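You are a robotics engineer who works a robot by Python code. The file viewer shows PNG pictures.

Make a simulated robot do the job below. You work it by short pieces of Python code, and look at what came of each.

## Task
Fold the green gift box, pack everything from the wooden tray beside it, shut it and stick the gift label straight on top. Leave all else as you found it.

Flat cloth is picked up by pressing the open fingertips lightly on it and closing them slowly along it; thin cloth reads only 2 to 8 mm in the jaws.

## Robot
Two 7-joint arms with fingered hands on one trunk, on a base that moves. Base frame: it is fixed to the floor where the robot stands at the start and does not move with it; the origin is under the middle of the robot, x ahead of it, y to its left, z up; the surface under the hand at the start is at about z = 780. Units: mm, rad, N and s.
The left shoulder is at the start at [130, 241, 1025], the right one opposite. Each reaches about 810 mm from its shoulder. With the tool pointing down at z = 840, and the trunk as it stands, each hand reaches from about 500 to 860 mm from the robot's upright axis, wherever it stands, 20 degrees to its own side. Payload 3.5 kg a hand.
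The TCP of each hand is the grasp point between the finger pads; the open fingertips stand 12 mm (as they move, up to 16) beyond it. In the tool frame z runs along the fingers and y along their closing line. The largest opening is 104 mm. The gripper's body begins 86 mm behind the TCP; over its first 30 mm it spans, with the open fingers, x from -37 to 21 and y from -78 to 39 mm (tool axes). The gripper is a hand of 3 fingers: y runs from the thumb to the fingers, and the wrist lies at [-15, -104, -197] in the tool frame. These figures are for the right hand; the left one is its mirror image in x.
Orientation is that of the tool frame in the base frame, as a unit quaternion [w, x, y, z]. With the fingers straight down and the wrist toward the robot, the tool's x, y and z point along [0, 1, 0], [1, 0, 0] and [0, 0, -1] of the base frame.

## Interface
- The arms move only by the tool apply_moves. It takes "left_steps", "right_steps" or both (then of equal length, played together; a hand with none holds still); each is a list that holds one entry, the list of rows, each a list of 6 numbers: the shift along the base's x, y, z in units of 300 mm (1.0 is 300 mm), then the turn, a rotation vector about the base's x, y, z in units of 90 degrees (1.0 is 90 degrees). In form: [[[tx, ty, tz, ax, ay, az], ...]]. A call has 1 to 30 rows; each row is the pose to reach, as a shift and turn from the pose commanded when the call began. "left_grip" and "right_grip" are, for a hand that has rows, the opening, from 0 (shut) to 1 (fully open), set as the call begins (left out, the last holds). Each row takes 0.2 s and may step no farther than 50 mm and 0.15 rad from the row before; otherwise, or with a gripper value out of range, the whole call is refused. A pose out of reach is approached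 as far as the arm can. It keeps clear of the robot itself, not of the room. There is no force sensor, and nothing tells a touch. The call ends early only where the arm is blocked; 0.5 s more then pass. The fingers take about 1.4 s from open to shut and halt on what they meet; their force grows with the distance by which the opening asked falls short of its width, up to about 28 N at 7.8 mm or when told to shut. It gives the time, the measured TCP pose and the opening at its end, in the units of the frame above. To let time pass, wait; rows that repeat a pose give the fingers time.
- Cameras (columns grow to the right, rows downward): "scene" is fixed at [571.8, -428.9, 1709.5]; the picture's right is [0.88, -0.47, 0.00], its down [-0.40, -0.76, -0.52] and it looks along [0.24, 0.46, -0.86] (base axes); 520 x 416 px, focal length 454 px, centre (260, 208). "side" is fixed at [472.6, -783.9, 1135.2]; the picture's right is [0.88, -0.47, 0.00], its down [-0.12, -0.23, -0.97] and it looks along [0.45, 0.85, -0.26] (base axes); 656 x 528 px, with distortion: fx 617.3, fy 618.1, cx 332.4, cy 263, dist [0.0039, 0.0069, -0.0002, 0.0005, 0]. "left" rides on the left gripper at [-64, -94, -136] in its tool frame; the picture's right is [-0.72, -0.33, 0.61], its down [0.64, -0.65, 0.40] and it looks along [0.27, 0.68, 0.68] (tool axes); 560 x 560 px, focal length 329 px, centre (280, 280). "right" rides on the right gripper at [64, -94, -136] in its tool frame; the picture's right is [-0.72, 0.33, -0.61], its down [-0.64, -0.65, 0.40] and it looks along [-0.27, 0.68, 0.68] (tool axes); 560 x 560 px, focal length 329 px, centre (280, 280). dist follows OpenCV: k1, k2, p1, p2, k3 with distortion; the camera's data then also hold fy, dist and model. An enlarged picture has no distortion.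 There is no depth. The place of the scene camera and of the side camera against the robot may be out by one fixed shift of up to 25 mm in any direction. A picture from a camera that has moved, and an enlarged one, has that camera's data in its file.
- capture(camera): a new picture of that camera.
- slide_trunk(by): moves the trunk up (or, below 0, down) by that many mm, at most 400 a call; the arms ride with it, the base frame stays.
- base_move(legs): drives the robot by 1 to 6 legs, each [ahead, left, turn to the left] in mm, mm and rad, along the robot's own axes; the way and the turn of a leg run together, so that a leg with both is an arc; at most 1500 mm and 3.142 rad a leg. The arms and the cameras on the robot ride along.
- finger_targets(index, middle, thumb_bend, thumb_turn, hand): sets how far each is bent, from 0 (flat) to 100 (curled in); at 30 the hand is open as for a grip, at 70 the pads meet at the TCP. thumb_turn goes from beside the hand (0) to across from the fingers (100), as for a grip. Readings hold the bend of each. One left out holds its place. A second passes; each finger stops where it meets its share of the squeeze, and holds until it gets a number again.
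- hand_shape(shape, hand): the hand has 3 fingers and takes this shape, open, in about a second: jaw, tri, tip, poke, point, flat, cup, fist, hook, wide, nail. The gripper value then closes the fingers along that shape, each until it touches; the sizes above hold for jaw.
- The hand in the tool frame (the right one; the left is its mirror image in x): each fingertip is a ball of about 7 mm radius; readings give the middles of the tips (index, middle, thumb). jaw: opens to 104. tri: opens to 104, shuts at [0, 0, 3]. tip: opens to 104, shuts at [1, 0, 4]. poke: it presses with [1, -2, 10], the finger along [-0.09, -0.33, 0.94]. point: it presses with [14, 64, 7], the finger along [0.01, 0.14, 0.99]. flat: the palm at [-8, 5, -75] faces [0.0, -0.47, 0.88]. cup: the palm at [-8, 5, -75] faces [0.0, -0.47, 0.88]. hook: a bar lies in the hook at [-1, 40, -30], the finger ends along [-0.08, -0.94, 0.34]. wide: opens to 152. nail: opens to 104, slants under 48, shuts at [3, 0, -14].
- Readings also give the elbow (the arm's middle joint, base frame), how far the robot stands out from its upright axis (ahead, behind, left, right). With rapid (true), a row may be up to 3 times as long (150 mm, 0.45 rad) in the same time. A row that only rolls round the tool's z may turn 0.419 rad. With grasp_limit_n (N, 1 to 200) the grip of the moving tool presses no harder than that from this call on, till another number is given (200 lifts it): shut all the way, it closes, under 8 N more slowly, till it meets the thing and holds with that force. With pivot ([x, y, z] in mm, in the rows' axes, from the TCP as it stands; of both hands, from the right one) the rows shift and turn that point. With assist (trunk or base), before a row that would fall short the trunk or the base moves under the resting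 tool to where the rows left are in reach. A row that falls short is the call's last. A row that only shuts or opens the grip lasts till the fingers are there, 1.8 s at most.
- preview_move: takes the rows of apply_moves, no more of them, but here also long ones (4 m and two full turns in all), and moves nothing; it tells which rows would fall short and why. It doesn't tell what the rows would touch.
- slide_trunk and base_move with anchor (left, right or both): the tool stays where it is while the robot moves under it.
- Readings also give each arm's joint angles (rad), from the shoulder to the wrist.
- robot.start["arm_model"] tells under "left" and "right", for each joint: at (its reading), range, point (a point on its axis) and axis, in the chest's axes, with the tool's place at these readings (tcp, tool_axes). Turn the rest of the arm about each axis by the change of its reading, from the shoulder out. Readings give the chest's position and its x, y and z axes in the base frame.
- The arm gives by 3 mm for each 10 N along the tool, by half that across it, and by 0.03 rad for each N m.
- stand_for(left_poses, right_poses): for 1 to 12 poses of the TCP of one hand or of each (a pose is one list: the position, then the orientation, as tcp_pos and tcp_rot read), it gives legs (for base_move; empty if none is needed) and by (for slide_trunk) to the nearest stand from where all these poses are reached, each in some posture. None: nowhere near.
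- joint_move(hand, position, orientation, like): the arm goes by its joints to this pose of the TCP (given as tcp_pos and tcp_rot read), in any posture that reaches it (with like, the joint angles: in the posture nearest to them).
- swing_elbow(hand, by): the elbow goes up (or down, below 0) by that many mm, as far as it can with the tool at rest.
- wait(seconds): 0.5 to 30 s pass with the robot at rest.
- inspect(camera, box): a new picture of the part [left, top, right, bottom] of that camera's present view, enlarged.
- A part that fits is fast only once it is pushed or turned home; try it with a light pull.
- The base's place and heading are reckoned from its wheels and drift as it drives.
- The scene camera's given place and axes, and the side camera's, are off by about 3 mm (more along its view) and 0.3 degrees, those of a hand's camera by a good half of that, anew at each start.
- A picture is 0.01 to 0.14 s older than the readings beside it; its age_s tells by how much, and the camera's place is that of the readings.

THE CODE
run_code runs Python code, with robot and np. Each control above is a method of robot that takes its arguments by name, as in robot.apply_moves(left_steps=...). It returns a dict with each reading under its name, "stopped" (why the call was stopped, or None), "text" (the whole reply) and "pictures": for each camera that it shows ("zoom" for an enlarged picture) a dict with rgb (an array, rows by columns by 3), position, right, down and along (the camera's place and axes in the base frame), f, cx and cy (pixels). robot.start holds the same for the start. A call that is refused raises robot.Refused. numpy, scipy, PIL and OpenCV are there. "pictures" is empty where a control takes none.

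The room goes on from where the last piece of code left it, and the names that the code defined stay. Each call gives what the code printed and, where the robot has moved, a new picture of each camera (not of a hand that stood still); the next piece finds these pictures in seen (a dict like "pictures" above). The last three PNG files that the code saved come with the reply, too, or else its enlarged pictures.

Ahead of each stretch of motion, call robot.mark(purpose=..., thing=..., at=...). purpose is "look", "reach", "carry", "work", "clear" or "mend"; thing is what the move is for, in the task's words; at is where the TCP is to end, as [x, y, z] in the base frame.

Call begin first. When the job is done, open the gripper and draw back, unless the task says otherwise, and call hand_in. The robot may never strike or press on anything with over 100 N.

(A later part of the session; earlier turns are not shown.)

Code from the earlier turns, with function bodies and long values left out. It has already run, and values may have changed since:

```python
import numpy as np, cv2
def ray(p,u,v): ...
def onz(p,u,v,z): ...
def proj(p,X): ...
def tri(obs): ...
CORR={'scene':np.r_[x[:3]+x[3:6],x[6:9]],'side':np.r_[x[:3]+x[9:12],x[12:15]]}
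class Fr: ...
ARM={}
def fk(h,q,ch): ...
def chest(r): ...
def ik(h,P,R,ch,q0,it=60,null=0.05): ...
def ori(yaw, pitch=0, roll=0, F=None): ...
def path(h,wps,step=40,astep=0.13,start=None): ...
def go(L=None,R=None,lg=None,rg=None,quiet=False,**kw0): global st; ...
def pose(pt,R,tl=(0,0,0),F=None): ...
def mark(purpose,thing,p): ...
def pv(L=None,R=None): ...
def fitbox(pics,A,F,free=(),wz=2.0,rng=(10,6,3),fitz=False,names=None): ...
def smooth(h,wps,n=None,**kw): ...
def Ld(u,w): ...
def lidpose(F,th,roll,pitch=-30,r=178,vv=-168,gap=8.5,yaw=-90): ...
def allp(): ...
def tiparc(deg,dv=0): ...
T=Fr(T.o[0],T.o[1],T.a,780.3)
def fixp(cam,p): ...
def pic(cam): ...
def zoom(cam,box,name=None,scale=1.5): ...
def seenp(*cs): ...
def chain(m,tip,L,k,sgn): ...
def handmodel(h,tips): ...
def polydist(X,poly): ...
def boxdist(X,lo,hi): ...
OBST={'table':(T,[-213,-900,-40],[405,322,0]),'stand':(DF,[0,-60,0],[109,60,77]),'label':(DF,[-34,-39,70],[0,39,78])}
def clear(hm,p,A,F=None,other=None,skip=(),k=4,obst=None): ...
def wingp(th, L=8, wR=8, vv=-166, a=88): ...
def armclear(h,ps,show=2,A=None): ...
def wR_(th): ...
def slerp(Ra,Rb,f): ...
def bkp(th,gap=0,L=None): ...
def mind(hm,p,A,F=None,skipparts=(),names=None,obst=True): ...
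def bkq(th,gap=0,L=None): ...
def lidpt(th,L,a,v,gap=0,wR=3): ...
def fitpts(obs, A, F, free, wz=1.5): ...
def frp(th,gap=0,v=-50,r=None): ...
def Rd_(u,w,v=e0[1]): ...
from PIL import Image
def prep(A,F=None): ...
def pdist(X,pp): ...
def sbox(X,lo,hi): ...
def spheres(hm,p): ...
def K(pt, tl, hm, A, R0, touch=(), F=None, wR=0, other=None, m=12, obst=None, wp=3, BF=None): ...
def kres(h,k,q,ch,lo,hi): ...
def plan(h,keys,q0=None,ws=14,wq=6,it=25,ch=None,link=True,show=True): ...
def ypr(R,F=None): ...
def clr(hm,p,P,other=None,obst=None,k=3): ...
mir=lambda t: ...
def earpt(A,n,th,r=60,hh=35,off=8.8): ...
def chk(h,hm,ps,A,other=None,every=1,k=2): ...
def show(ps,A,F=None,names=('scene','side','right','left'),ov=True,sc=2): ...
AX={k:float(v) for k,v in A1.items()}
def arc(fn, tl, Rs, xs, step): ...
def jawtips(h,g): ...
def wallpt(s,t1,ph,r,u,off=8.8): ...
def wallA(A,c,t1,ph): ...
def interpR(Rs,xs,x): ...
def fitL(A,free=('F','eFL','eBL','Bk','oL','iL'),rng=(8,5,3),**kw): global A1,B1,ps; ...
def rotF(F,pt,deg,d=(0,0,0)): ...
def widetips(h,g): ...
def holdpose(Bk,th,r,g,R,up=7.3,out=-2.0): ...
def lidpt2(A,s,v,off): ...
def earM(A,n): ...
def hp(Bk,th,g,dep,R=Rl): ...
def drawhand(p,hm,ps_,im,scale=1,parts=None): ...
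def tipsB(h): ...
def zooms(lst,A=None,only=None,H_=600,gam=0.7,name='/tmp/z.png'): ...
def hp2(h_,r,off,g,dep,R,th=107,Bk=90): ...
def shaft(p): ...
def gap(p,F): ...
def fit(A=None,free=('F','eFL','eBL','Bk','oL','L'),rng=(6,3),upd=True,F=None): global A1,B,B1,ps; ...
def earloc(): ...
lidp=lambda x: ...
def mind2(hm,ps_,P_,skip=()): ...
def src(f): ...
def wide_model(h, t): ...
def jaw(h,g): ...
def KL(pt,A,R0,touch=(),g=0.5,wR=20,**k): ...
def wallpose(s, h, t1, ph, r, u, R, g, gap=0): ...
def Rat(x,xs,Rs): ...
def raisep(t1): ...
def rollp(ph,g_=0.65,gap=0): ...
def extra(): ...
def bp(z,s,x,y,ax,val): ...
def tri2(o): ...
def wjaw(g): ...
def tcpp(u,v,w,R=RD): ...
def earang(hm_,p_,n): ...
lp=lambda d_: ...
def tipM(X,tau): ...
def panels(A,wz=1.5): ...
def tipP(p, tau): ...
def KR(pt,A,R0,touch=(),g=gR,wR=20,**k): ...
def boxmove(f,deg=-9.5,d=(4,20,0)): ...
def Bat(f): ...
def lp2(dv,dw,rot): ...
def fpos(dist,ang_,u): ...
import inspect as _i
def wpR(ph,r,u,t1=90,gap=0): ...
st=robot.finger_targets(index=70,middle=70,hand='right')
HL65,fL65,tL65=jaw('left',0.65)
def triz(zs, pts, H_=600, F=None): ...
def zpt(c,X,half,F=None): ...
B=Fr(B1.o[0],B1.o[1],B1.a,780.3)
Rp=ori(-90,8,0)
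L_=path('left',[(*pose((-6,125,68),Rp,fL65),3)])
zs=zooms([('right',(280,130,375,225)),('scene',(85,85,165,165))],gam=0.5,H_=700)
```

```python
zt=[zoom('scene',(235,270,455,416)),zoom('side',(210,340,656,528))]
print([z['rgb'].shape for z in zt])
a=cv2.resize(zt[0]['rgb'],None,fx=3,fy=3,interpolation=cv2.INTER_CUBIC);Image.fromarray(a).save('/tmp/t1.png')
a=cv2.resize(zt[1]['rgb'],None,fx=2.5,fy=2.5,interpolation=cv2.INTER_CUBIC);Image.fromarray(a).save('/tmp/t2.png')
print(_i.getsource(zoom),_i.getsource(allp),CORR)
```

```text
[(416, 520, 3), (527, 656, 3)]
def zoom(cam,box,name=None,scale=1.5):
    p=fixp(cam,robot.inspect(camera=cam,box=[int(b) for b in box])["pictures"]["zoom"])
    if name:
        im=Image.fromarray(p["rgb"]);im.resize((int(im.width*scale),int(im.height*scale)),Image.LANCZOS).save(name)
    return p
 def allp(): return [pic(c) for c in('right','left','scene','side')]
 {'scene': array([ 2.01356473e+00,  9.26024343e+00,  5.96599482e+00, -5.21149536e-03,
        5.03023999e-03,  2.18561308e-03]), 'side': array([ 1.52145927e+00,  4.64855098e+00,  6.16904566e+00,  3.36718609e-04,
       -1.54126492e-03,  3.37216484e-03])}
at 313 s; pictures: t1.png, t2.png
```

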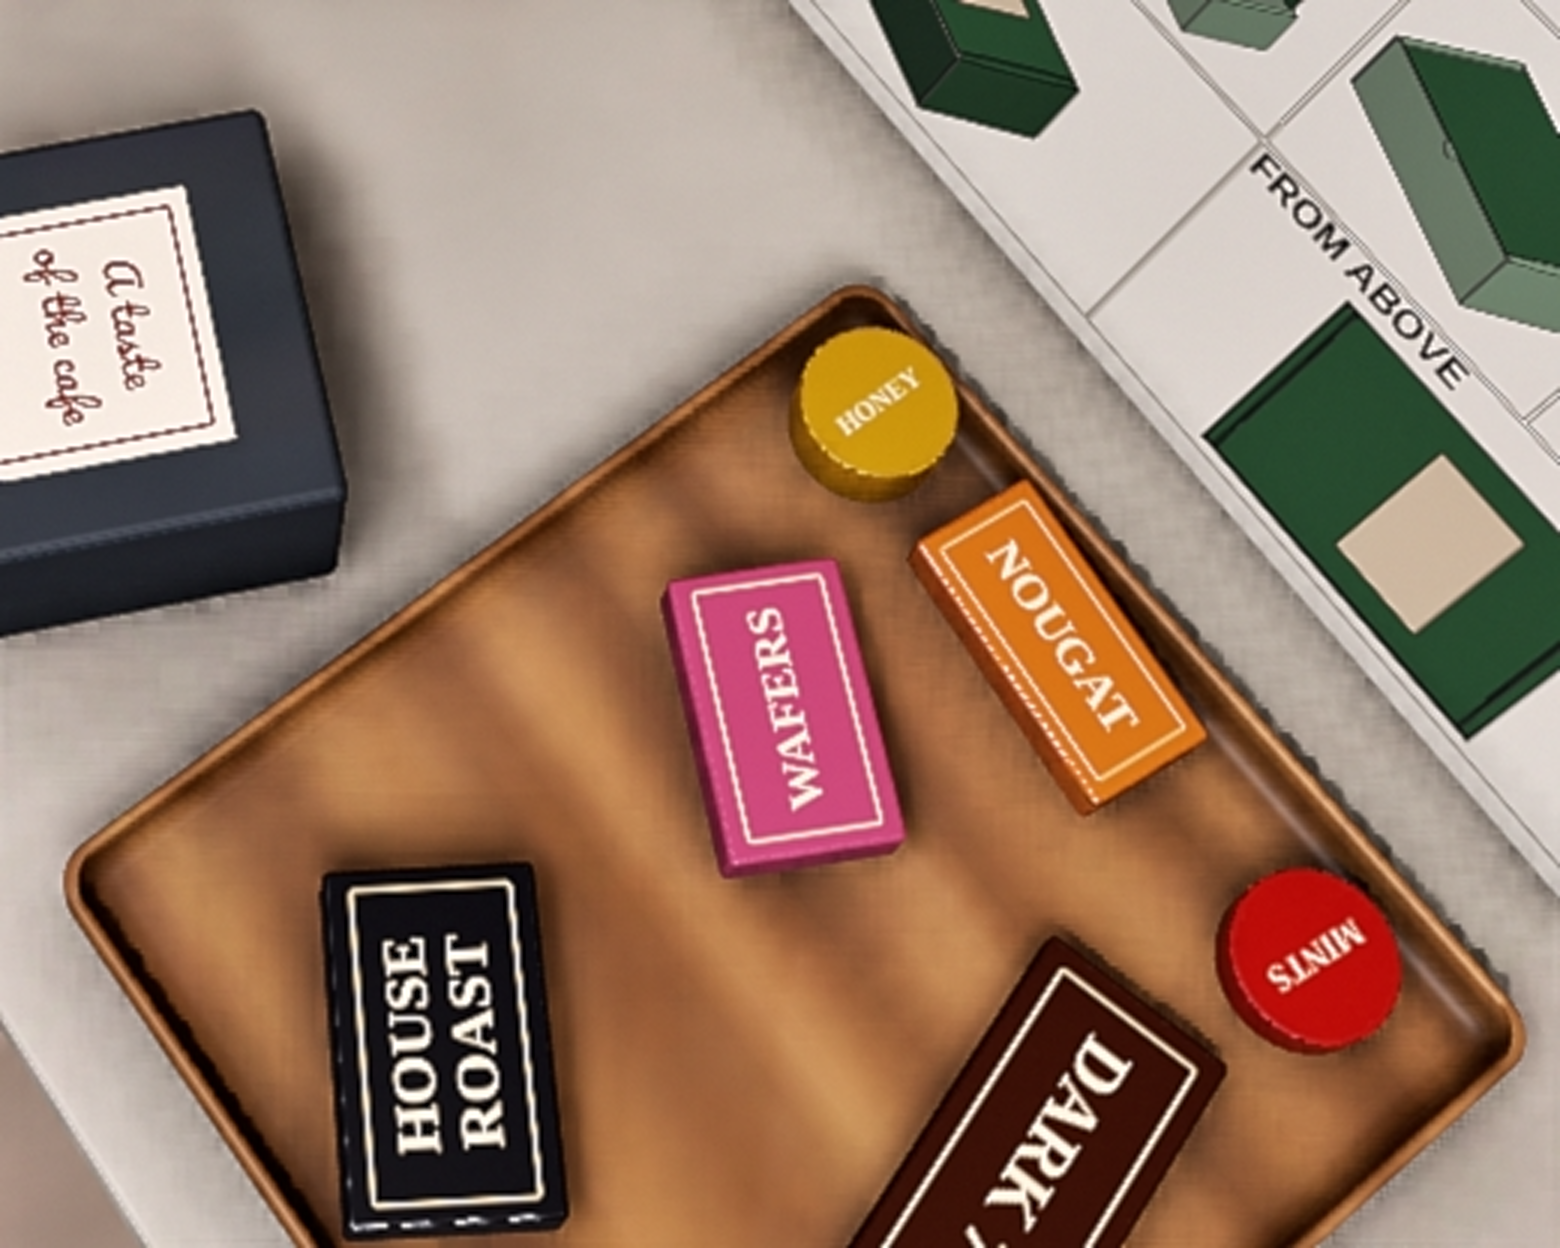

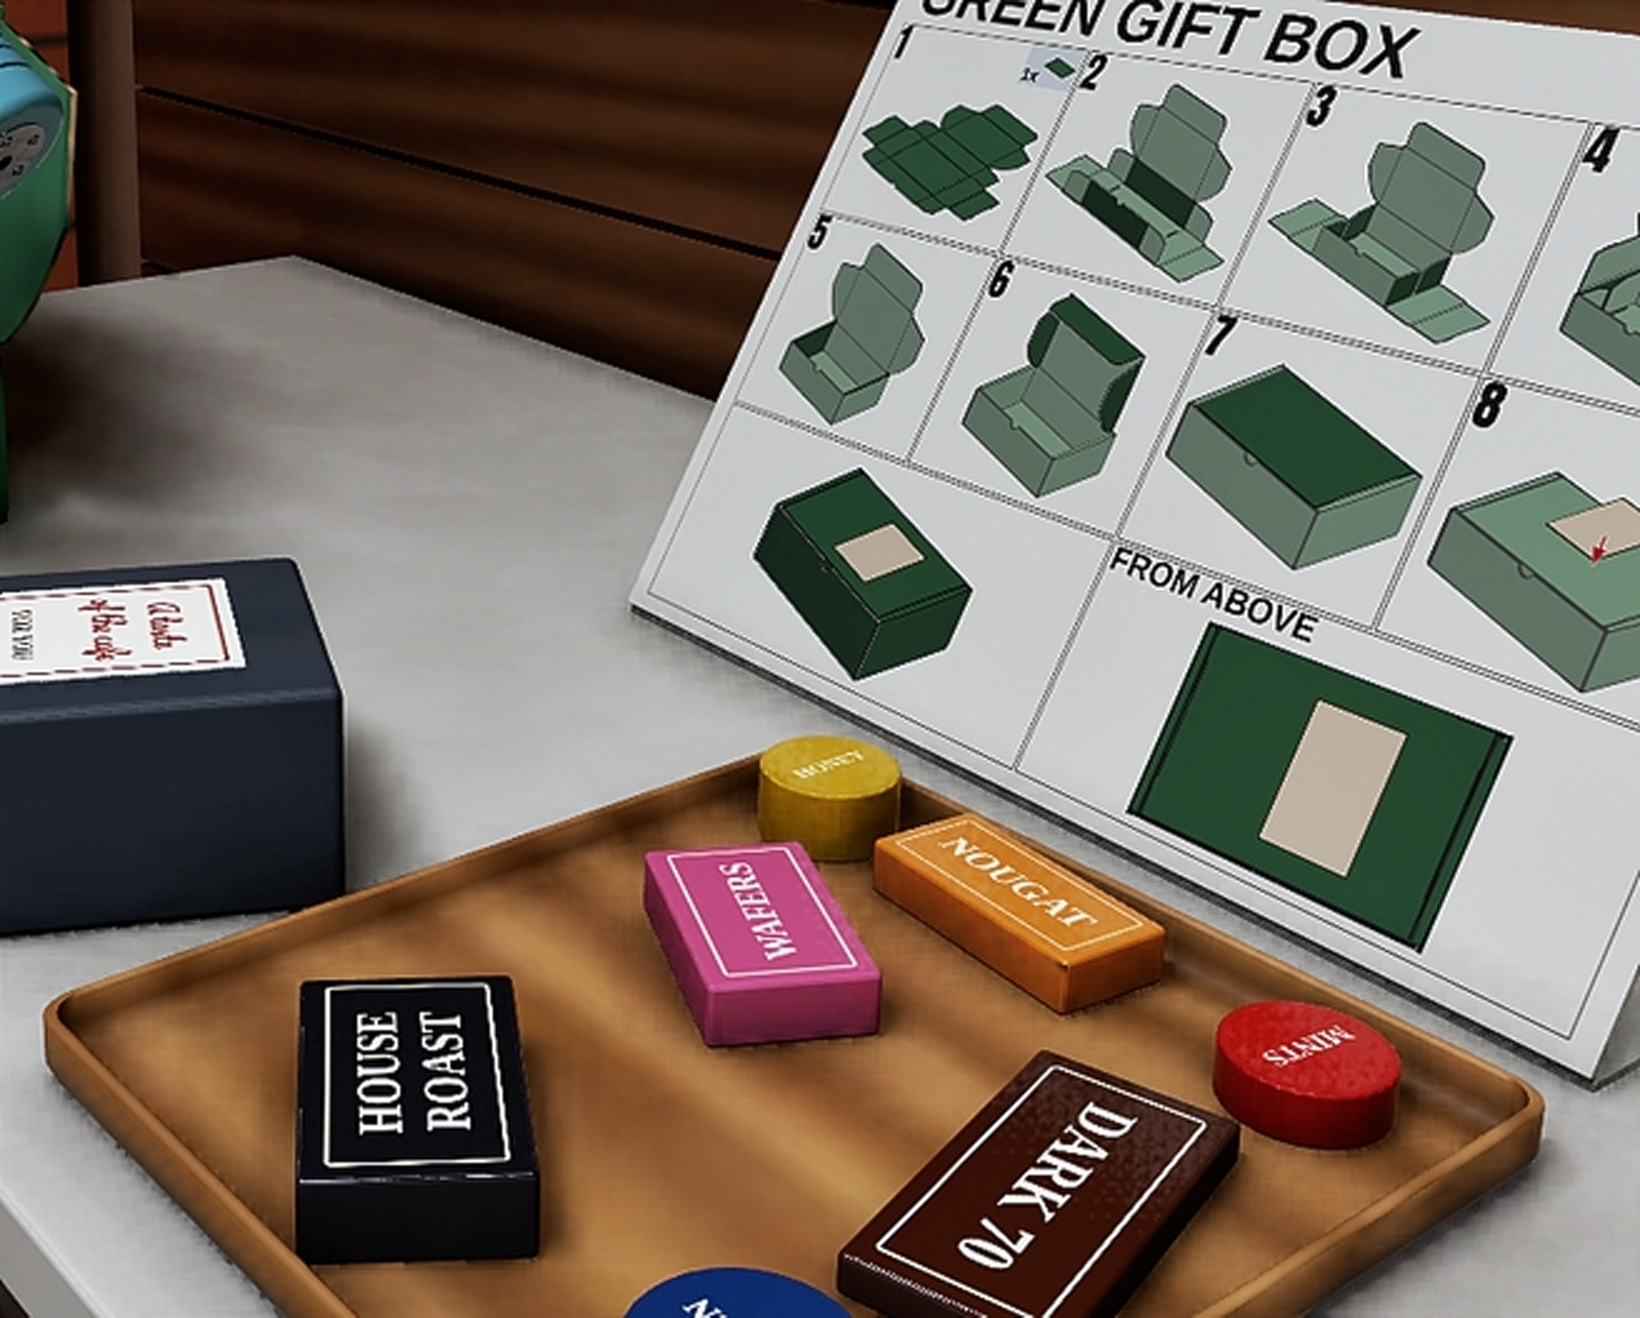

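```python
def t2(a,b):
    X,e=tri([(zt[0],a[0]/3,a[1]/3),(zt[1],b[0]/2.5,b[1]/2.5)]);return T.l(X),e[0]
obs={'roast':[((323,873),(302,980)),((531,863),(510,976)),((566,1213),(538,1175)),((347,1225),(298,1182))],
'wafers':[((668,582),(646,852)),((835,559),(800,842)),((906,838),(881,976)),((728,862),(709,988))],
'nougat':[((915,545),(877,840)),((1026,481),(968,814)),((1207,740),(1165,930)),((1094,806),(1064,965))],
'dark':[((1058,936),(1045,1051)),((1226,1068),(1240,1125))],
'honey':[((880,401),(830,766))],'mints':[((1314,955),(1308,1047))],
'tray':[((860,290),(830,745)),((72,880),(50,1012)),((1518,1035),(1538,1100))]}
for k,v in obs.items():
    P=[t2(*o) for o in v];print(k,[(np.round(p,1).tolist(),e) for p,e in P])
    if len(P)==4:
        X=np.array([p for p,e in P]);print('   c',X.mean(0).round(1),'sides',[round(float(np.linalg.norm((X[i]-X[(i+1)%4])[:2])),1) for i in range(4)],'dir',[round(float(np.degrees(np.arctan2(*(X[i]-X[(i+1)%4])[1::-1]))),1) for i in range(4)])
```

```text
roast [([-122.2, -547.0, 30.9], 0.6), ([-74.4, -577.6, 30.7], 0.6), ([-121.4, -651.5, 30.0], 0.8), ([-169.2, -621.0, 29.9], 0.8)]
   c [-121.8 -599.3   30.3] sides [56.8, 87.5, 56.7, 87.7] dir [147.3, 57.6, -32.5, -122.4]
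wafers [([6.6, -538.9, 26.8], 0.4), ([49.8, -561.4, 26.9], 0.4), ([14.2, -631.3, 26.6], 0.2), ([-29.3, -608.2, 26.5], 0.7)]
   c [  10.3 -584.9   26.7] sides [48.8, 78.5, 49.2, 78.1] dir [152.5, 63.0, -27.9, -117.4]
nougat [([72.3, -571.7, 25.2], 0.9), ([110.8, -575.5, 24.6], 0.1), ([100.5, -659.7, 25.8], 0.0), ([62.7, -654.7, 24.9], 0.1)]
   c [  86.6 -615.4   25.1] sides [38.7, 84.9, 38.1, 83.6] dir [174.4, 83.0, -7.6, -96.6]
dark [([32.8, -674.2, 18.6], 0.1), ([46.2, -725.2, 19.1], 0.5)]
honey [([90.1, -533.7, 30.6], 0.0)]
mints [([84.4, -718.0, 23.8], 0.3)]
tray [([115.4, -504.1, 19.3], 3.1), ([-178.3, -507.0, 20.8], 0.2), ([115.0, -764.3, 21.3], 0.4)]
at 313 s; pictures: none, as the robot has not moved
```

```python
s1=lambda x,y,w:np.round(T.l(onz(zt[0],x/3,y/3,780.3+w)),1)
s2=lambda x,y,w:np.round(T.l(onz(zt[1],x/2.5,y/2.5,780.3+w)),1)
print('dark',s2(1045,1051,18.8),s2(1240,1125,18.8),s2(838,1255,18.8))
print('honey',s2(758,768,30.6),s2(902,768,30.6),s1(802,401,30.6),s1(958,401,30.6))
print('mints',s2(1214,1047,23.8),s2(1401,1050,23.8),s1(1228,955,23.8),s1(1401,955,23.8))
for w in(20,25,30,35):print('blue',w,s2(735,1268,w),s2(626,1317,w),s2(852,1317,w))
# floor height from the bottom edges
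for nm,(x,y),P in[('roast',(300,1261),(-169.2,-621)),('wafers',(708,1047),(-29.3,-608.2)),('nougat',(1063,1013),(62.7,-654.7))]:
    o,d=ray(zt[1],x/2.5,y/2.5);o=T.l(o);d=T.R.T@d;t=np.dot(np.array(P)-o[:2],d[:2])/np.dot(d[:2],d[:2]);print(nm,'floor',np.round(o+t*d,1))
print('card',s2(632,612,0),s2(1590,1088,0),t2((1090,315),(1018,768)),t2((1263,140),(1118,540)))
print(OBST.keys(),{k:(np.round(T.l(v[0].o)),np.degrees(v[0].a-T.a),v[1],v[2]) for k,v in OBST.items()})
print(st['text'])
```

```text
dark [  32.7 -674.4   18.8] [  47.1 -725.2   18.8] [ -72.3 -703.2   18.8]
honey [  69.6 -521.3   30.6] [ 108.3 -548.4   30.6] [  71.5 -520.5   30.6] [ 108.7 -547.    30.6]
mints [  64.3 -703.9   23.8] [ 103.6 -733.1   23.8] [  65.1 -704.3   23.8] [ 103.3 -731.3   23.8]
blue 20 [ -96.1 -694.1   20. ] [-127.1 -692.6   20. ] [ -86.  -721.5   20. ]
blue 25 [-100.6 -698.9   25. ] [-131.2 -697.5   25. ] [ -90.7 -725.9   25. ]
blue 30 [-105.2 -703.7   30. ] [-135.3 -702.3   30. ] [ -95.4 -730.3   30. ]
blue 35 [-109.7 -708.6   35. ] [-139.4 -707.1   35. ] [-100.1 -734.7   35. ]
roast floor [-168.3 -621.5    8.3]
wafers floor [ -28.6 -608.9    8.3]
nougat floor [  63.3 -655.4    9.9]
card [ 171.7 -334.1    0. ] [ 165.3 -753.4    0. ] (array([ 166.61246093, -547.60081281,   14.06911747]), 0.2) (array([ 209.32551883, -548.23453869,   88.62712244]), 0.5)
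dict_keys(['table', 'stand', 'label']) {'table': (array([0., 0., 0.]), np.float64(0.0), [-213, -900, -40], [405, 322, 0]), 'stand': (array([-138., -378.,    0.]), np.float64(-24.6), [-8, -72, 0], [121, 72, 89]), 'label': (array([-138., -378.,    0.]), np.float64(-24.6), [-48, -52, 55], [0, 52, 92])}
time: 312.6
left_tcp_pos: [613.0, 475.1, 864.0]
left_tcp_rot: [0.089, 0.991, 0.096, 0.016]
left_opening: 69.1
left_shape: jaw
left_bend: [44.0, 43.0, 43.0, 99.0]
left_fingertips: [[-6.1, 42.0, 2.5], [11.0, 41.6, 3.1], [0.0, -42.5, 3.3]]
left_joint angles: [1.126, 0.693, -0.887, 1.23, 1.817, -1.309, -1.234]
left_elbow: [324.7, 649.0, 1032.9]
right_tcp_pos: [667.6, 188.9, 810.7]
right_tcp_rot: [-0.003, -0.094, 0.995, 0.036]
right_opening: 51.5
right_shape: wide
right_bend: [49.0, 49.0, 51.0, 100.0]
right_fingertips: [[6.4, 33.6, 3.2], [-10.4, 34.0, 3.6], [-0.1, -33.9, 2.9]]
right_joint angles: [1.045, 0.178, -0.536, 0.963, 1.206, -1.506, -1.278]
right_elbow: [448.6, -35.4, 985.8]
left joints allow a turn about the tool's z of: [1.047, -4.014]
trunk travel left (down, up): [-255.0, 499.0]
robot x, y, heading: [87.4, 203.8, 0.132]
stands out: [640.0, 240.0, 489.0, 350.0]
chest position: [147.8, 207.0, 1160.6]
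chest axes: [[0.9779, 0.1291, -0.1646], [-0.1308, 0.9914, 0.0006], [0.1633, 0.021, 0.9864]]
at 313 s; pictures: none, as the robot has not moved
```

```python
IT={'roast':dict(c=(-121.8,-599.3),L=87.6,W=56.8,top=30.3,a=57.6),'wafers':dict(c=(10.3,-584.9),L=78.3,W=49,top=26.7,a=62.6),
'nougat':dict(c=(86.6,-615.4),L=84.2,W=38.5,top=25.1,a=83.2),'dark':dict(c=(-12.6,-714.2),L=109,W=53,top=18.8,a=15.4),
'honey':dict(c=(89.5,-534.3),L=46.5,W=46.5,top=30.6,a=0,rd=1),'mints':dict(c=(84.3,-718),L=48,W=48,top=23.8,a=0,rd=1),'blue':dict(c=(-117,-722),L=52,W=52,top=27,a=0,rd=1)}
for g in(0.45,0.55,0.62,0.9):
    hm,f_,t_=jaw('right',g);C,r,nm=hm;print('g',g,np.round(f_),np.round(t_))
    for z in(0,-10,-20,-35,-50,-65,-80,-100,-130,-160,-200):
        d=np.abs(C[:,2]-z);m=d<r;rr=np.sqrt(r[m]**2-d[m]**2)
        if m.any():print('  z',z,'y',round((C[m,1]-rr).min()),round((C[m,1]+rr).max()),'x',round((C[m,0]-rr).min()),round((C[m,0]+rr).max()))
print(ARM['right']['rg'].round(2).tolist());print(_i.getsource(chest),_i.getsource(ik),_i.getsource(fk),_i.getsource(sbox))
```

```text
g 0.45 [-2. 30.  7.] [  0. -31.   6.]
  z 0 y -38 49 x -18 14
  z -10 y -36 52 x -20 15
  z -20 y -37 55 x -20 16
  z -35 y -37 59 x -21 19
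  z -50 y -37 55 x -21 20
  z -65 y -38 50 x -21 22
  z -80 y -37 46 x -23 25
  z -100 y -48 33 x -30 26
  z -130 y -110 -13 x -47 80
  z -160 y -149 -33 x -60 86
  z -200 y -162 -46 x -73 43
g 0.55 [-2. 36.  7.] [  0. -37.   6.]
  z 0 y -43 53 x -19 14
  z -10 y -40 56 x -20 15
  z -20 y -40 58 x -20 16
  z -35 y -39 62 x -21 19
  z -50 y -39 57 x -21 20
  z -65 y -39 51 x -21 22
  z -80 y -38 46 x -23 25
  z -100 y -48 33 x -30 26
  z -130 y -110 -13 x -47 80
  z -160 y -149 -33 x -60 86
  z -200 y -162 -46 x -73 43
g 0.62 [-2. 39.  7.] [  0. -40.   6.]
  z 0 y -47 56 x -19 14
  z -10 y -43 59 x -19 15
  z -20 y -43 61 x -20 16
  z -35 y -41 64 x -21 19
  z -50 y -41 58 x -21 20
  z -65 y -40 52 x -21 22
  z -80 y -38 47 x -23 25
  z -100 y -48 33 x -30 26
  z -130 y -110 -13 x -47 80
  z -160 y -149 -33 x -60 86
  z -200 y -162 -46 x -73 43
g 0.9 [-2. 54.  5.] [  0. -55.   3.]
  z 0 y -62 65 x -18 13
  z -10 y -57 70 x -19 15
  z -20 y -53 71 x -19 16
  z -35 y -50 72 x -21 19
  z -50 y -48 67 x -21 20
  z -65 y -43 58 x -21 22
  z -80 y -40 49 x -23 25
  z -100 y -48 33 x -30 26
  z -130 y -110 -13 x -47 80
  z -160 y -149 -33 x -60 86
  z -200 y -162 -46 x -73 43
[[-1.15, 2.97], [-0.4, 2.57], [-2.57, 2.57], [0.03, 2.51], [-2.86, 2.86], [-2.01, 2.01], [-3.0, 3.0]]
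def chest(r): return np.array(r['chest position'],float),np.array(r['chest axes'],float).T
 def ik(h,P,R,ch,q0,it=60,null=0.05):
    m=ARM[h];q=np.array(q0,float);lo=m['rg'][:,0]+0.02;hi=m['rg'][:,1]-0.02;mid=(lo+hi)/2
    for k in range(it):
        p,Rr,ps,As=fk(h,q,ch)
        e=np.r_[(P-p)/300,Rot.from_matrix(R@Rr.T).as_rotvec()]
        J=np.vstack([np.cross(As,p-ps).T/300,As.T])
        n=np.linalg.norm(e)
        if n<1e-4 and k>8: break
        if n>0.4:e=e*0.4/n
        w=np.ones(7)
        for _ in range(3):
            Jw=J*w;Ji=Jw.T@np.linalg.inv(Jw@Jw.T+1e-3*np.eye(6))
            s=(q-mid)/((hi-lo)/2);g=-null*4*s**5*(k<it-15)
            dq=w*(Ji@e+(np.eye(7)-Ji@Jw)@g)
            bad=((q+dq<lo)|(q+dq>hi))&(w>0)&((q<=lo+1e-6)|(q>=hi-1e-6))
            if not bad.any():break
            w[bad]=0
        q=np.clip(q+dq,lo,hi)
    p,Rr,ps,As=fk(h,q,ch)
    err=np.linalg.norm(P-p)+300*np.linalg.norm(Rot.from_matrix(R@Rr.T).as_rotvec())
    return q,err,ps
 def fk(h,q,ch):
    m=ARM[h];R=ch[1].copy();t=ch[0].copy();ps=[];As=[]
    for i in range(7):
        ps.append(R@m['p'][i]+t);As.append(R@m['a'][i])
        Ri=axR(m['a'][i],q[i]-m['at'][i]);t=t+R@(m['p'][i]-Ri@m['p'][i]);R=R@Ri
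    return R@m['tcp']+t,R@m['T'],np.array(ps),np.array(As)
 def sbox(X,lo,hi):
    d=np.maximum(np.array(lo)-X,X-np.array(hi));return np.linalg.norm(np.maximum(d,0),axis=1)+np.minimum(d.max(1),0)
at 313 s; pictures: none, as the robot has not moved
```

```python
AX.update(sL=90,iL=90,sR=90,iR=90)
Lw=[pose((-6,124,92),Rp,fL65),pose((-15,135,118),ori(-90,5,0),fL65),pose((-45,188,140),ori(-90,0,0))]
Rw=[pose((-8,-128,75),ori(90,4,0)),pose((-14,-136,115),ori(85,2,0)),pose((-150,-220,150),ori(45,0,0,T),F=T),pose((-215,-370,160),ori(-10,0,0,T),F=T)]
R_=smooth('right',Rw,step=35,astep=0.13)
L_=path('left',[(*Lw[0],10)]);L_+=smooth('left',Lw[1:],step=22,start=L_[-1])
print(len(L_),len(R_),pv(L_,R_))
HR35=wjaw(0.35)[0]
chk('right',HR35,R_,AX,every=2)
```

```text
7 17 ok
  r 0 [  -7. -128.   50.] oR/th2:17 iR/idx1:18
  r 2 [ -16. -141.  114.] iR/mid3:20 oR/mid3:23
  r 4 [ -37. -179.  128.] oR/idx3:35 iR/idx3:38
  r 6 [ -57. -219.  139.] oR/idx3:70 iR/idx3:75
  r 8 [ -78. -259.  150.] label/th3:75 stand/th3:95
  r 10 [ -97. -297.  153.] label/th3:66 stand/mid3:72
  r 12 [-117. -335.  155.] label/mid3:50 stand/mid3:61
  r 14 [-137. -374.  158.] label/mid3:51 stand/mid3:62
  r 16 [-151. -401.  160.] label/mid3:53 stand/mid3:63
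at 313 s; pictures: scene, side
```

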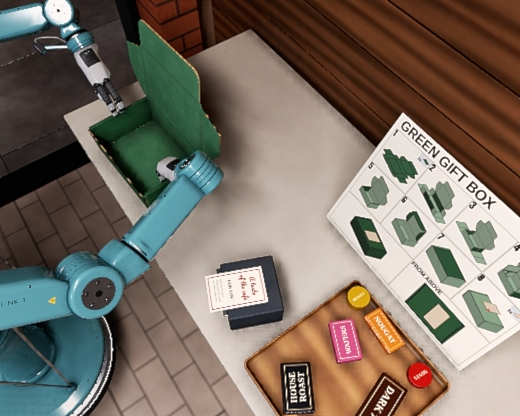

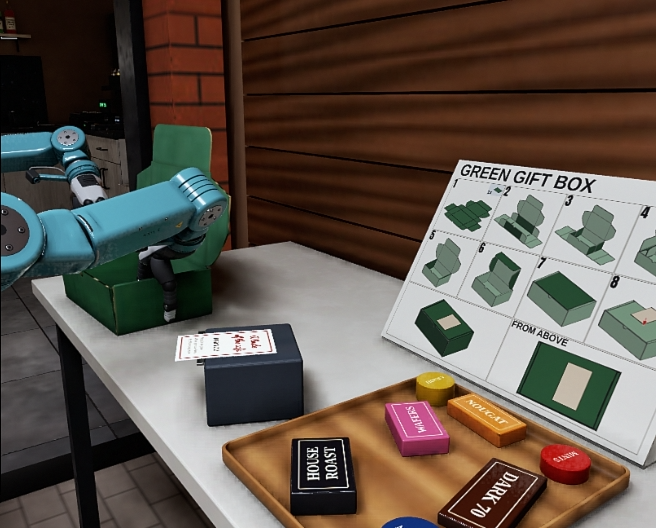

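```python
mark('clear','folded gift box',R_[-1])
go(L_,R_,rg=0.5)
ps=allp();B1,A1=fitbox(ps,AX,B,free=('oR','oL','F','Bk','L'),rng=(4,3))
zs=zooms([zpt('scene',(0,122,20),40),zpt('left',(-10,-122,10),45),zpt('left',(-90,-700,20),40,T)],gam=0.5)
```

```text
["left joints allow a turn about the tool's z of: [2.269, -3.491]", "right joints allow a turn about the tool's z of: [0.698, -3.84]"]
l tcp [-44.3 188.8 139.1] meas-cmd [ 0.7  0.8 -0.9] rot [-0.1  0.1 -0. ] open 69.0 q [1.21, 0.84, -0.91, 1.54, 1.74, -1.42, -0.94]
   tips [[-50.4, 147.7, 134.7], [-32.9, 147.8, 135.3], [-43.7, 229.1, 136.1]] [44.0, 44.0, 43.0, 99.0]
r tcp [-151.5 -401.5  160.9] meas-cmd [-0.4 -0.1  0.9] rot [-0.1  0.1  0. ] open 75.1 q [0.36, 0.8, 0.15, 2.3, 0.69, -1.78, 0.54]
   tips [[-107.0, -407.3, 156.9], [-111.3, -423.0, 156.4], [-195.2, -391.5, 157.7]] [41.0, 41.0, 41.0, 99.0]
n [0, 244, 414, 394] med 0.88 in T [-90.   44.6  -0. ] 4.45 {'oR': np.float64(86.9), 'oL': np.float64(86.1), 'F': np.float64(86.9), 'Bk': np.float64(91.9), 'L': np.float64(-9.0)}
at 317 s; pictures: scene, right, left, side, z.png
```

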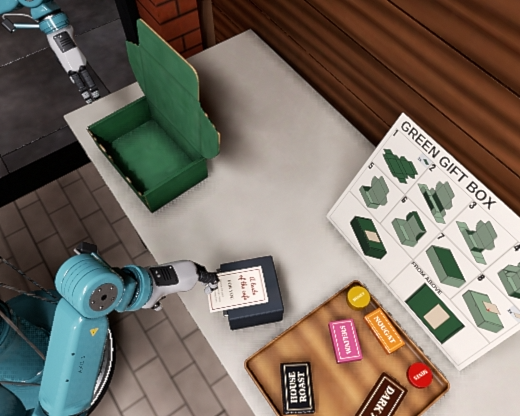

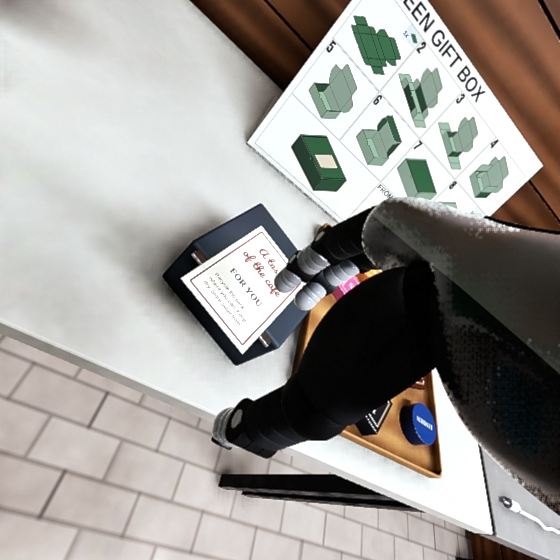

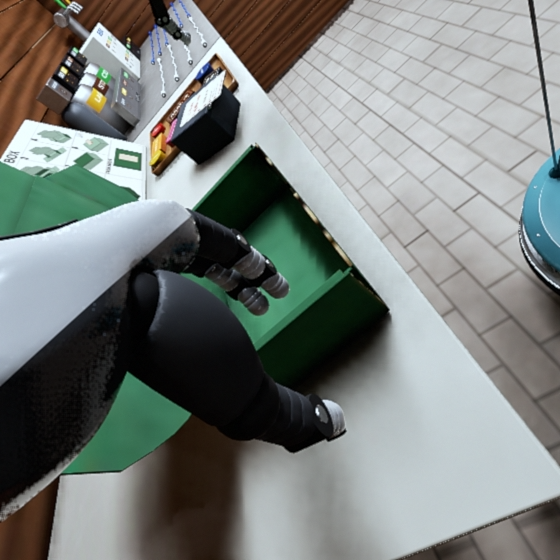

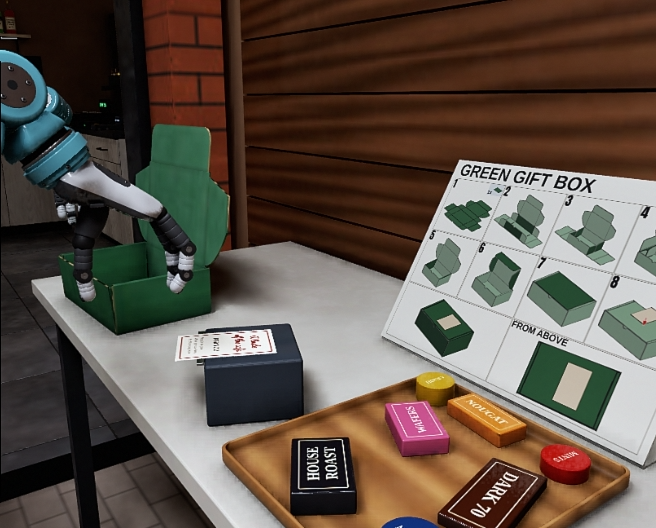

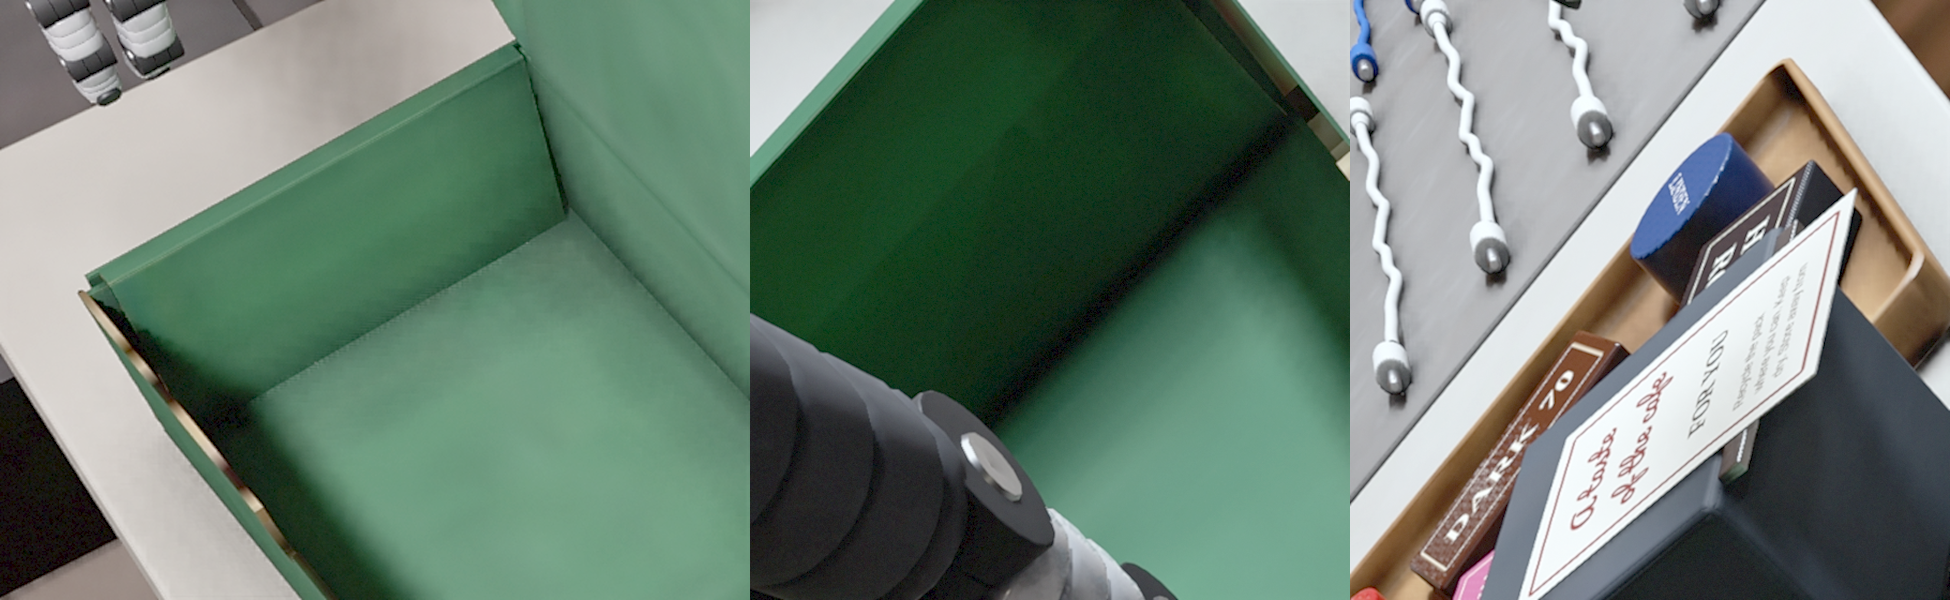

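```python
B=Fr(B1.o[0],B1.o[1],B1.a,780.3);AX.update(F=87,Bk=92,L=-9)
zs=zooms([('right',(385,390,455,460)),zpt('left',(-117,-725,30),14,T),('side',(370,478,450,528))],gam=0.7)
zl=zooms([('right',(155,195,315,370))],gam=0.8,H_=1000,name='/tmp/lab.png')
```

```text
at 317 s; pictures: z.png, lab.png
```

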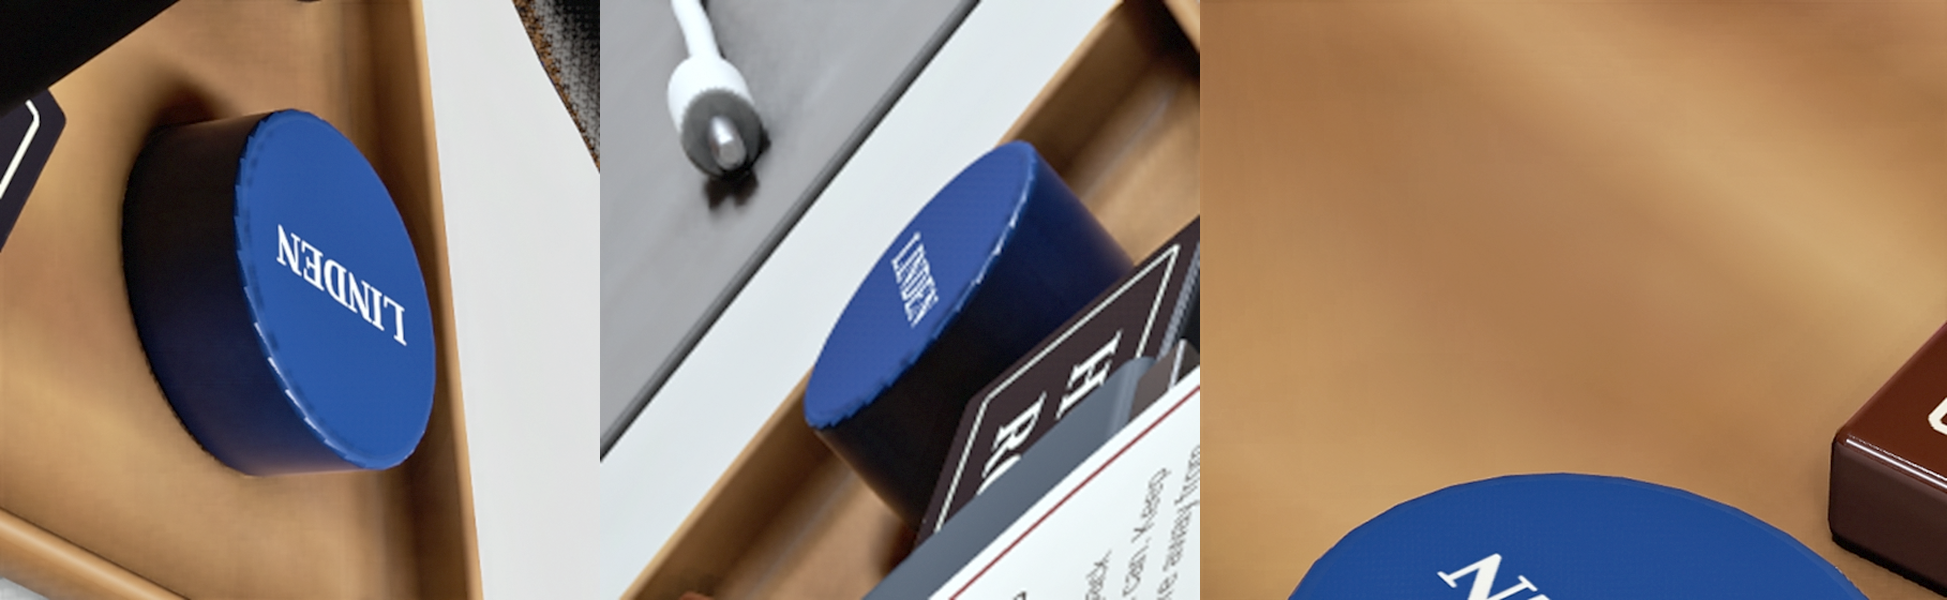

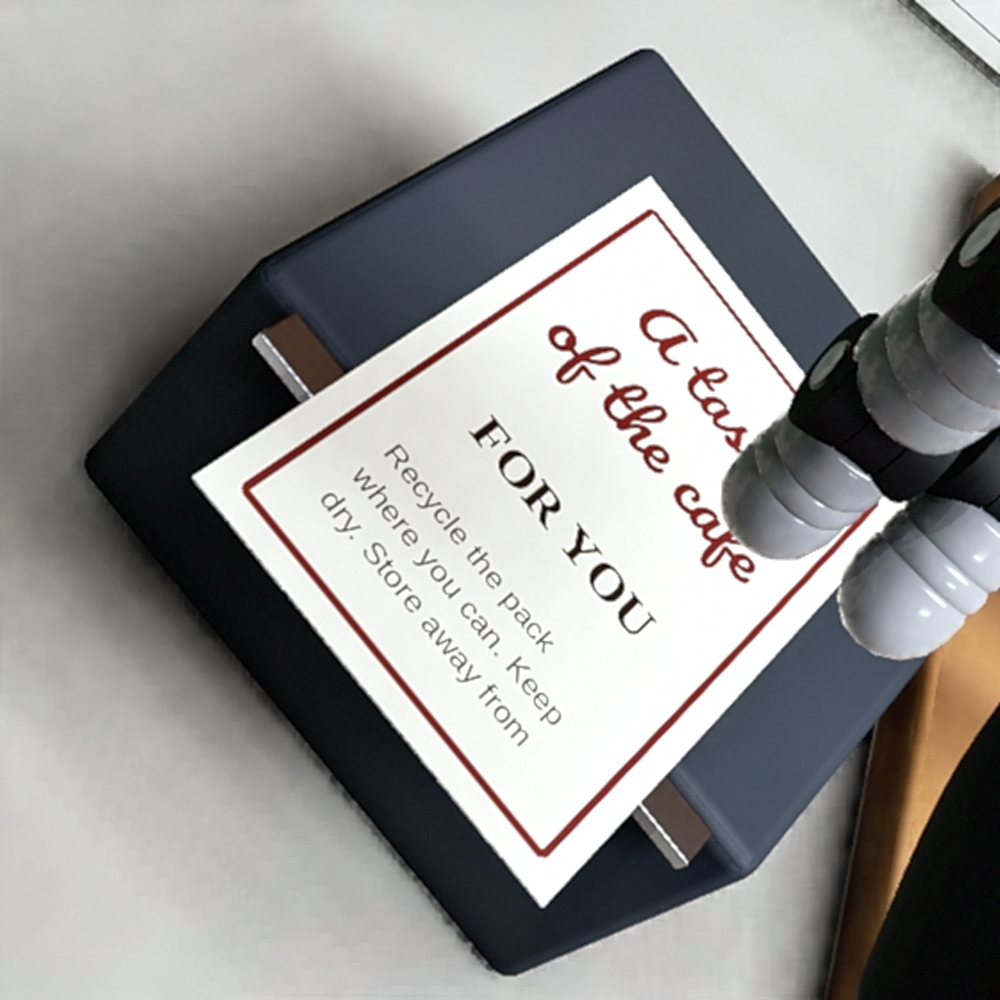

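```python
print('N corner',triz(zs,[(277,262),(927,325),(1438,574)],F=T),triz(zs,[(277,262),None,(1438,574)],F=T))
print('centre',triz(zs,[(341,285),(916,280),None],F=T))
k=560/600
for w in(36,40,44):
    pts=[(290,109),(237,200),(275,370),(380,469),(434,360),(395,200)]
    X=np.array([T.l(onz(zs[0],x*k,y*k,780.3+w)) for x,y in pts]);A_=np.c_[2*X[:,:2],np.ones(len(X))];s=np.linalg.lstsq(A_,(X[:,:2]**2).sum(1),rcond=None)[0];print(w,s[:2].round(1),(2*np.sqrt(s[2]+s[0]**2+s[1]**2)).round(1))
pts=[(150,135),(122,230),(150,370),(200,450),(245,474)]
X=np.array([T.l(onz(zs[0],x*k,y*k,780.3+8.5)) for x,y in pts]);A_=np.c_[2*X[:,:2],np.ones(len(X))];s=np.linalg.lstsq(A_,(X[:,:2]**2).sum(1),rcond=None)[0];print('bottom',s[:2].round(1),(2*np.sqrt(s[2]+s[0]**2+s[1]**2)).round(1))
print('rim',[T.l(onz(zs[0],x*k,y*k,780.3+21)).round(1) for x,y in[(425,10),(480,590),(408,10),(460,590)]])
k=560/1000
for w in(75,77):print([T.l(onz(zl[0],x*k,y*k,780.3+w)).round(1) for x,y in[(191,477),(543,907),(652,176)]])
zlab0=zl[0]
```

```text
N corner (array([-120.7, -703.9,   27.2]), [2.9, 3.1, 0.3]) (array([-121.5, -703.7,   25.7]), [1.4, 1.4])
centre (array([-122.8, -711.3,   32. ]), [1.7, 1.7])
36 [-127.4 -702.3] 51.5
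40 [-130.  -695.8] 50.7
44 [-132.7 -689.4] 49.9
bottom [-123.2 -712.9] 53.3
rim [array([ -57.4, -760.6,   21. ]), array([-154.2, -759.8,   21. ]), array([ -59.7, -755. ,   21. ]), array([-155.8, -754. ,   21. ])]
[array([-151.8, -327.3,   75. ]), array([-183.1, -396.1,   75. ]), array([ -47.2, -375. ,   75. ])]
[array([-153.1, -326.9,   77. ]), array([-184.2, -395.2,   77. ]), array([ -49.4, -374.2,   77. ])]
at 317 s; pictures: none, as the robot has not moved
```

```python
IT['blue'].update(c=(-123,-712),L=53,W=53,top=30)
PK={'roast':(-32.4,0,26),'dark':(-74.6,0,23),'wafers':(-27.4,0,25),'blue':(-10,0,26),'mints':(-75,0,24),'honey':(0,8,30),'nougat':(-96.8,0,22)}
PL={'roast':((-30,-57,21),0,0),'dark':((-32,46,18),0,0),'wafers':((-32,40,30),0,0),'blue':((38,-73,21),72,0),'mints':((36,-6,19),72,0),'honey':((33,59,25),72,8),'nougat':((-5,-62,39),0,0)}
pk={k:pose((*IT[k]['c'],v[2]),ori(v[0],v[1],0,T),F=T) for k,v in PK.items()}
pl={k:pose(v[0],ori(v[1],v[2],0)) for k,v in PL.items()}
ch0=chest(st);lo,hi=ARM['right']['rg'].T
def bestik(h,p,ch,seeds):
    lo,hi=ARM[h]['rg'].T;best=None
    for q0 in seeds:
        q,e,P=ik(h,p[0],p[1],ch,q0,it=70,null=0.06);m=np.minimum(q-lo,hi-q).min();sc=e*10-m
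        if best is None or sc<best[0]:best=(sc,q,e,m)
    return best[1:]
seeds=[np.array(st['right_joint angles']),np.array([1.04,.18,-.54,.96,1.21,-1.5,-1.28]),np.array([0.8,0.8,-0.3,1.2,1.0,-1.2,0.5])]
for du,dv in[(125,-165),(125,-120),(150,-140),(100,-170)]:
    ch=(ch0[0]+T.R@np.array([du,dv,0.]),ch0[1]);print(du,dv)
    for k in PK:
        o=[]
        for p in(pk[k],pl[k],(pl[k][0]+[0,0,100],pl[k][1])):
            q,e,m=bestik('right',p,ch,seeds);o.append(f"e{e:.0f} m{m:.2f} {np.round(q,1).tolist()}")
        print('  ',k,' | '.join(o))
```

```text
125 -165
   roast e0 m0.35 [-0.1, 1.0, 0.1, 2.2, 0.4, -1.4, 1.0] | e0 m0.20 [1.0, -0.2, -1.5, 1.5, 0.2, -1.7, 1.4] | e0 m0.19 [1.6, -0.2, -1.7, 1.6, 0.8, -1.6, 1.7]
   dark e0 m0.42 [0.6, 0.6, -0.0, 1.4, -0.0, -1.6, 1.1] | e253 m0.02 [1.2, -0.4, -1.7, 1.1, 0.5, -1.8, 1.7] | e250 m0.02 [1.5, -0.4, -1.6, 1.2, 0.8, -1.8, 1.9]
   wafers e0 m0.75 [0.6, 0.9, -0.5, 1.7, 0.5, -1.3, 0.9] | e216 m0.02 [0.9, -0.4, -1.4, 1.2, 0.0, -1.8, 1.4] | e184 m0.02 [1.7, -0.4, -1.7, 1.3, 1.0, -1.7, 1.9]
   blue e0 m0.73 [-0.2, 0.9, 0.5, 1.8, 0.9, -1.1, 0.0] | e0 m0.36 [1.1, -0.0, -1.2, 1.2, 1.0, -1.0, -0.3] | e0 m0.40 [1.3, -0.0, -1.2, 1.3, 1.2, -1.2, -0.1]
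   mints e0 m0.63 [1.1, 0.4, -0.1, 0.7, -0.2, -1.3, 1.1] | e0 m0.15 [1.2, -0.3, -1.4, 0.9, 1.2, -0.9, -0.3] | e0 m0.20 [1.5, -0.2, -1.4, 1.1, 1.3, -1.0, -0.1]
   honey e0 m1.06 [0.7, 0.8, -0.5, 1.5, 0.6, -0.9, 0.3] | e5 m0.02 [1.3, -0.4, -1.6, 0.7, 1.4, -0.6, -0.3] | e0 m0.07 [1.5, -0.3, -1.4, 0.9, 1.3, -0.8, -0.1]
   nougat e0 m0.42 [1.2, 0.3, -0.6, 0.5, 0.0, -1.6, 1.7] | e0 m0.21 [1.2, -0.2, -1.5, 1.4, 0.4, -1.6, 1.5] | e0 m0.21 [1.7, -0.2, -1.7, 1.6, 0.9, -1.6, 1.7]
125 -120
   roast e0 m0.44 [-0.1, 0.7, 0.3, 2.1, 0.4, -1.4, 0.7] | e0 m0.30 [1.0, -0.1, -1.4, 1.7, 0.1, -1.7, 1.3] | e0 m0.32 [1.7, -0.1, -1.7, 1.8, 0.9, -1.6, 1.8]
   dark e0 m0.57 [0.7, 0.9, -0.4, 1.3, 0.4, -1.4, 1.3] | e15 m0.02 [1.2, -0.4, -1.6, 1.2, 0.4, -1.6, 1.6] | e24 m0.02 [1.6, -0.4, -1.6, 1.4, 0.8, -1.6, 1.7]
   wafers e0 m0.84 [0.6, 1.0, -0.4, 1.6, 0.6, -1.2, 0.8] | e1 m0.02 [1.2, -0.4, -1.6, 1.3, 0.3, -1.6, 1.5] | e3 m0.02 [1.5, -0.4, -1.6, 1.4, 0.7, -1.7, 1.7]
   blue e0 m0.91 [-0.2, 0.9, 0.5, 1.6, 1.0, -1.0, -0.1] | e0 m0.46 [1.0, 0.1, -1.1, 1.3, 1.0, -1.1, -0.4] | e0 m0.51 [1.2, 0.1, -1.1, 1.5, 1.1, -1.3, -0.2]
   mints e3 m0.18 [1.3, 0.5, -0.3, 0.2, -0.1, -1.0, 1.1] | e0 m0.32 [1.2, -0.1, -1.3, 1.1, 1.1, -0.9, -0.2] | e0 m0.35 [1.4, -0.1, -1.3, 1.3, 1.2, -1.1, -0.1]
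   honey e0 m1.13 [0.7, 0.8, -0.5, 1.4, 0.8, -0.9, 0.2] | e0 m0.19 [1.2, -0.2, -1.4, 1.0, 1.1, -0.8, -0.2] | e0 m0.24 [1.4, -0.2, -1.4, 1.2, 1.2, -0.9, -0.1]
   nougat e2 m0.16 [1.4, 0.3, -0.6, 0.2, 0.0, -1.4, 1.6] | e0 m0.35 [1.1, -0.0, -1.5, 1.6, 0.3, -1.7, 1.4] | e0 m0.36 [1.6, -0.0, -1.6, 1.7, 0.8, -1.6, 1.7]
150 -140
   roast e0 m0.32 [-0.3, 0.8, 0.3, 2.2, 0.4, -1.3, 0.9] | e0 m0.25 [0.9, -0.1, -1.4, 1.7, 0.0, -1.8, 1.3] | e0 m0.23 [1.7, -0.2, -1.8, 1.8, 0.9, -1.6, 1.9]
   dark e0 m0.44 [0.5, 0.7, -0.0, 1.4, 0.1, -1.6, 1.2] | e38 m0.02 [0.9, -0.4, -1.4, 1.3, 0.1, -1.7, 1.4] | e167 m0.02 [1.5, -0.4, -1.7, 1.4, 0.8, -1.8, 1.8]
   wafers e0 m0.75 [0.5, 1.0, -0.4, 1.8, 0.5, -1.2, 0.9] | e108 m0.02 [0.8, -0.4, -1.3, 1.3, -0.1, -1.8, 1.3] | e123 m0.02 [1.5, -0.4, -1.5, 1.4, 0.7, -1.9, 1.8]
   blue e0 m0.76 [-0.2, 0.8, 0.6, 1.8, 1.0, -1.1, -0.1] | e0 m0.44 [1.0, 0.0, -1.1, 1.4, 0.9, -1.1, -0.3] | e0 m0.49 [1.2, 0.1, -1.2, 1.5, 1.1, -1.2, -0.1]
   mints e0 m0.68 [1.0, 0.5, -0.0, 0.8, -0.2, -1.3, 1.0] | e0 m0.29 [1.2, -0.1, -1.4, 1.2, 1.0, -0.9, -0.1] | e0 m0.32 [1.4, -0.1, -1.4, 1.3, 1.2, -1.0, 0.0]
   honey e0 m0.98 [0.6, 0.8, -0.4, 1.5, 0.7, -0.9, 0.3] | e0 m0.16 [1.2, -0.2, -1.4, 1.0, 1.0, -0.8, -0.1] | e0 m0.20 [1.4, -0.2, -1.4, 1.2, 1.2, -0.9, 0.1]
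   nougat e0 m0.38 [1.0, 0.2, 0.0, 0.8, -0.5, -1.6, 1.4] | e0 m0.29 [1.2, -0.1, -1.5, 1.6, 0.4, -1.7, 1.5] | e0 m0.26 [1.8, -0.1, -1.7, 1.7, 1.0, -1.6, 1.9]
100 -170
   roast e0 m0.42 [0.1, 1.2, -0.3, 2.1, 0.5, -1.3, 1.3] | e0 m0.18 [1.1, -0.2, -1.5, 1.4, 0.3, -1.6, 1.4] | e0 m0.18 [1.6, -0.2, -1.6, 1.5, 0.8, -1.6, 1.7]
   dark e0 m0.48 [0.8, 0.8, -0.5, 1.3, 0.3, -1.5, 1.4] | e287 m0.02 [1.3, -0.4, -1.8, 1.0, 0.6, -1.7, 1.7] | e284 m0.02 [1.8, -0.4, -1.9, 1.2, 1.2, -1.6, 2.0]
   wafers e0 m0.75 [0.7, 0.9, -0.5, 1.6, 0.5, -1.3, 0.9] | e262 m0.02 [0.9, -0.4, -1.3, 1.1, -0.0, -1.8, 1.3] | e78 m0.02 [1.5, -0.4, -1.6, 1.3, 0.8, -1.6, 1.7]
   blue e0 m0.79 [-0.1, 0.9, 0.4, 1.7, 0.9, -1.1, 0.1] | e0 m0.31 [1.2, -0.1, -1.3, 1.0, 1.2, -0.9, -0.4] | e0 m0.36 [1.4, -0.0, -1.3, 1.2, 1.3, -1.1, -0.2]
   mints e6 m0.26 [1.3, 0.4, -0.1, 0.3, -0.3, -1.1, 1.1] | e0 m0.05 [1.3, -0.4, -1.4, 0.6, 1.3, -0.8, -0.5] | e0 m0.13 [1.5, -0.3, -1.4, 0.9, 1.4, -1.0, -0.3]
   honey e0 m1.09 [0.8, 0.7, -0.5, 1.3, 0.6, -0.9, 0.3] | e92 m0.02 [1.4, -0.4, -1.9, 0.6, 1.8, -0.5, -0.4] | e7 m0.02 [1.6, -0.4, -1.6, 0.8, 1.6, -0.7, -0.3]
   nougat e18 m0.15 [1.4, 0.2, -0.6, 0.2, -0.0, -1.4, 1.7] | e0 m0.18 [1.2, -0.2, -1.5, 1.3, 0.4, -1.5, 1.4] | e0 m0.19 [1.6, -0.2, -1.6, 1.5, 0.8, -1.5, 1.6]
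at 317 s; pictures: none, as the robot has not moved
```

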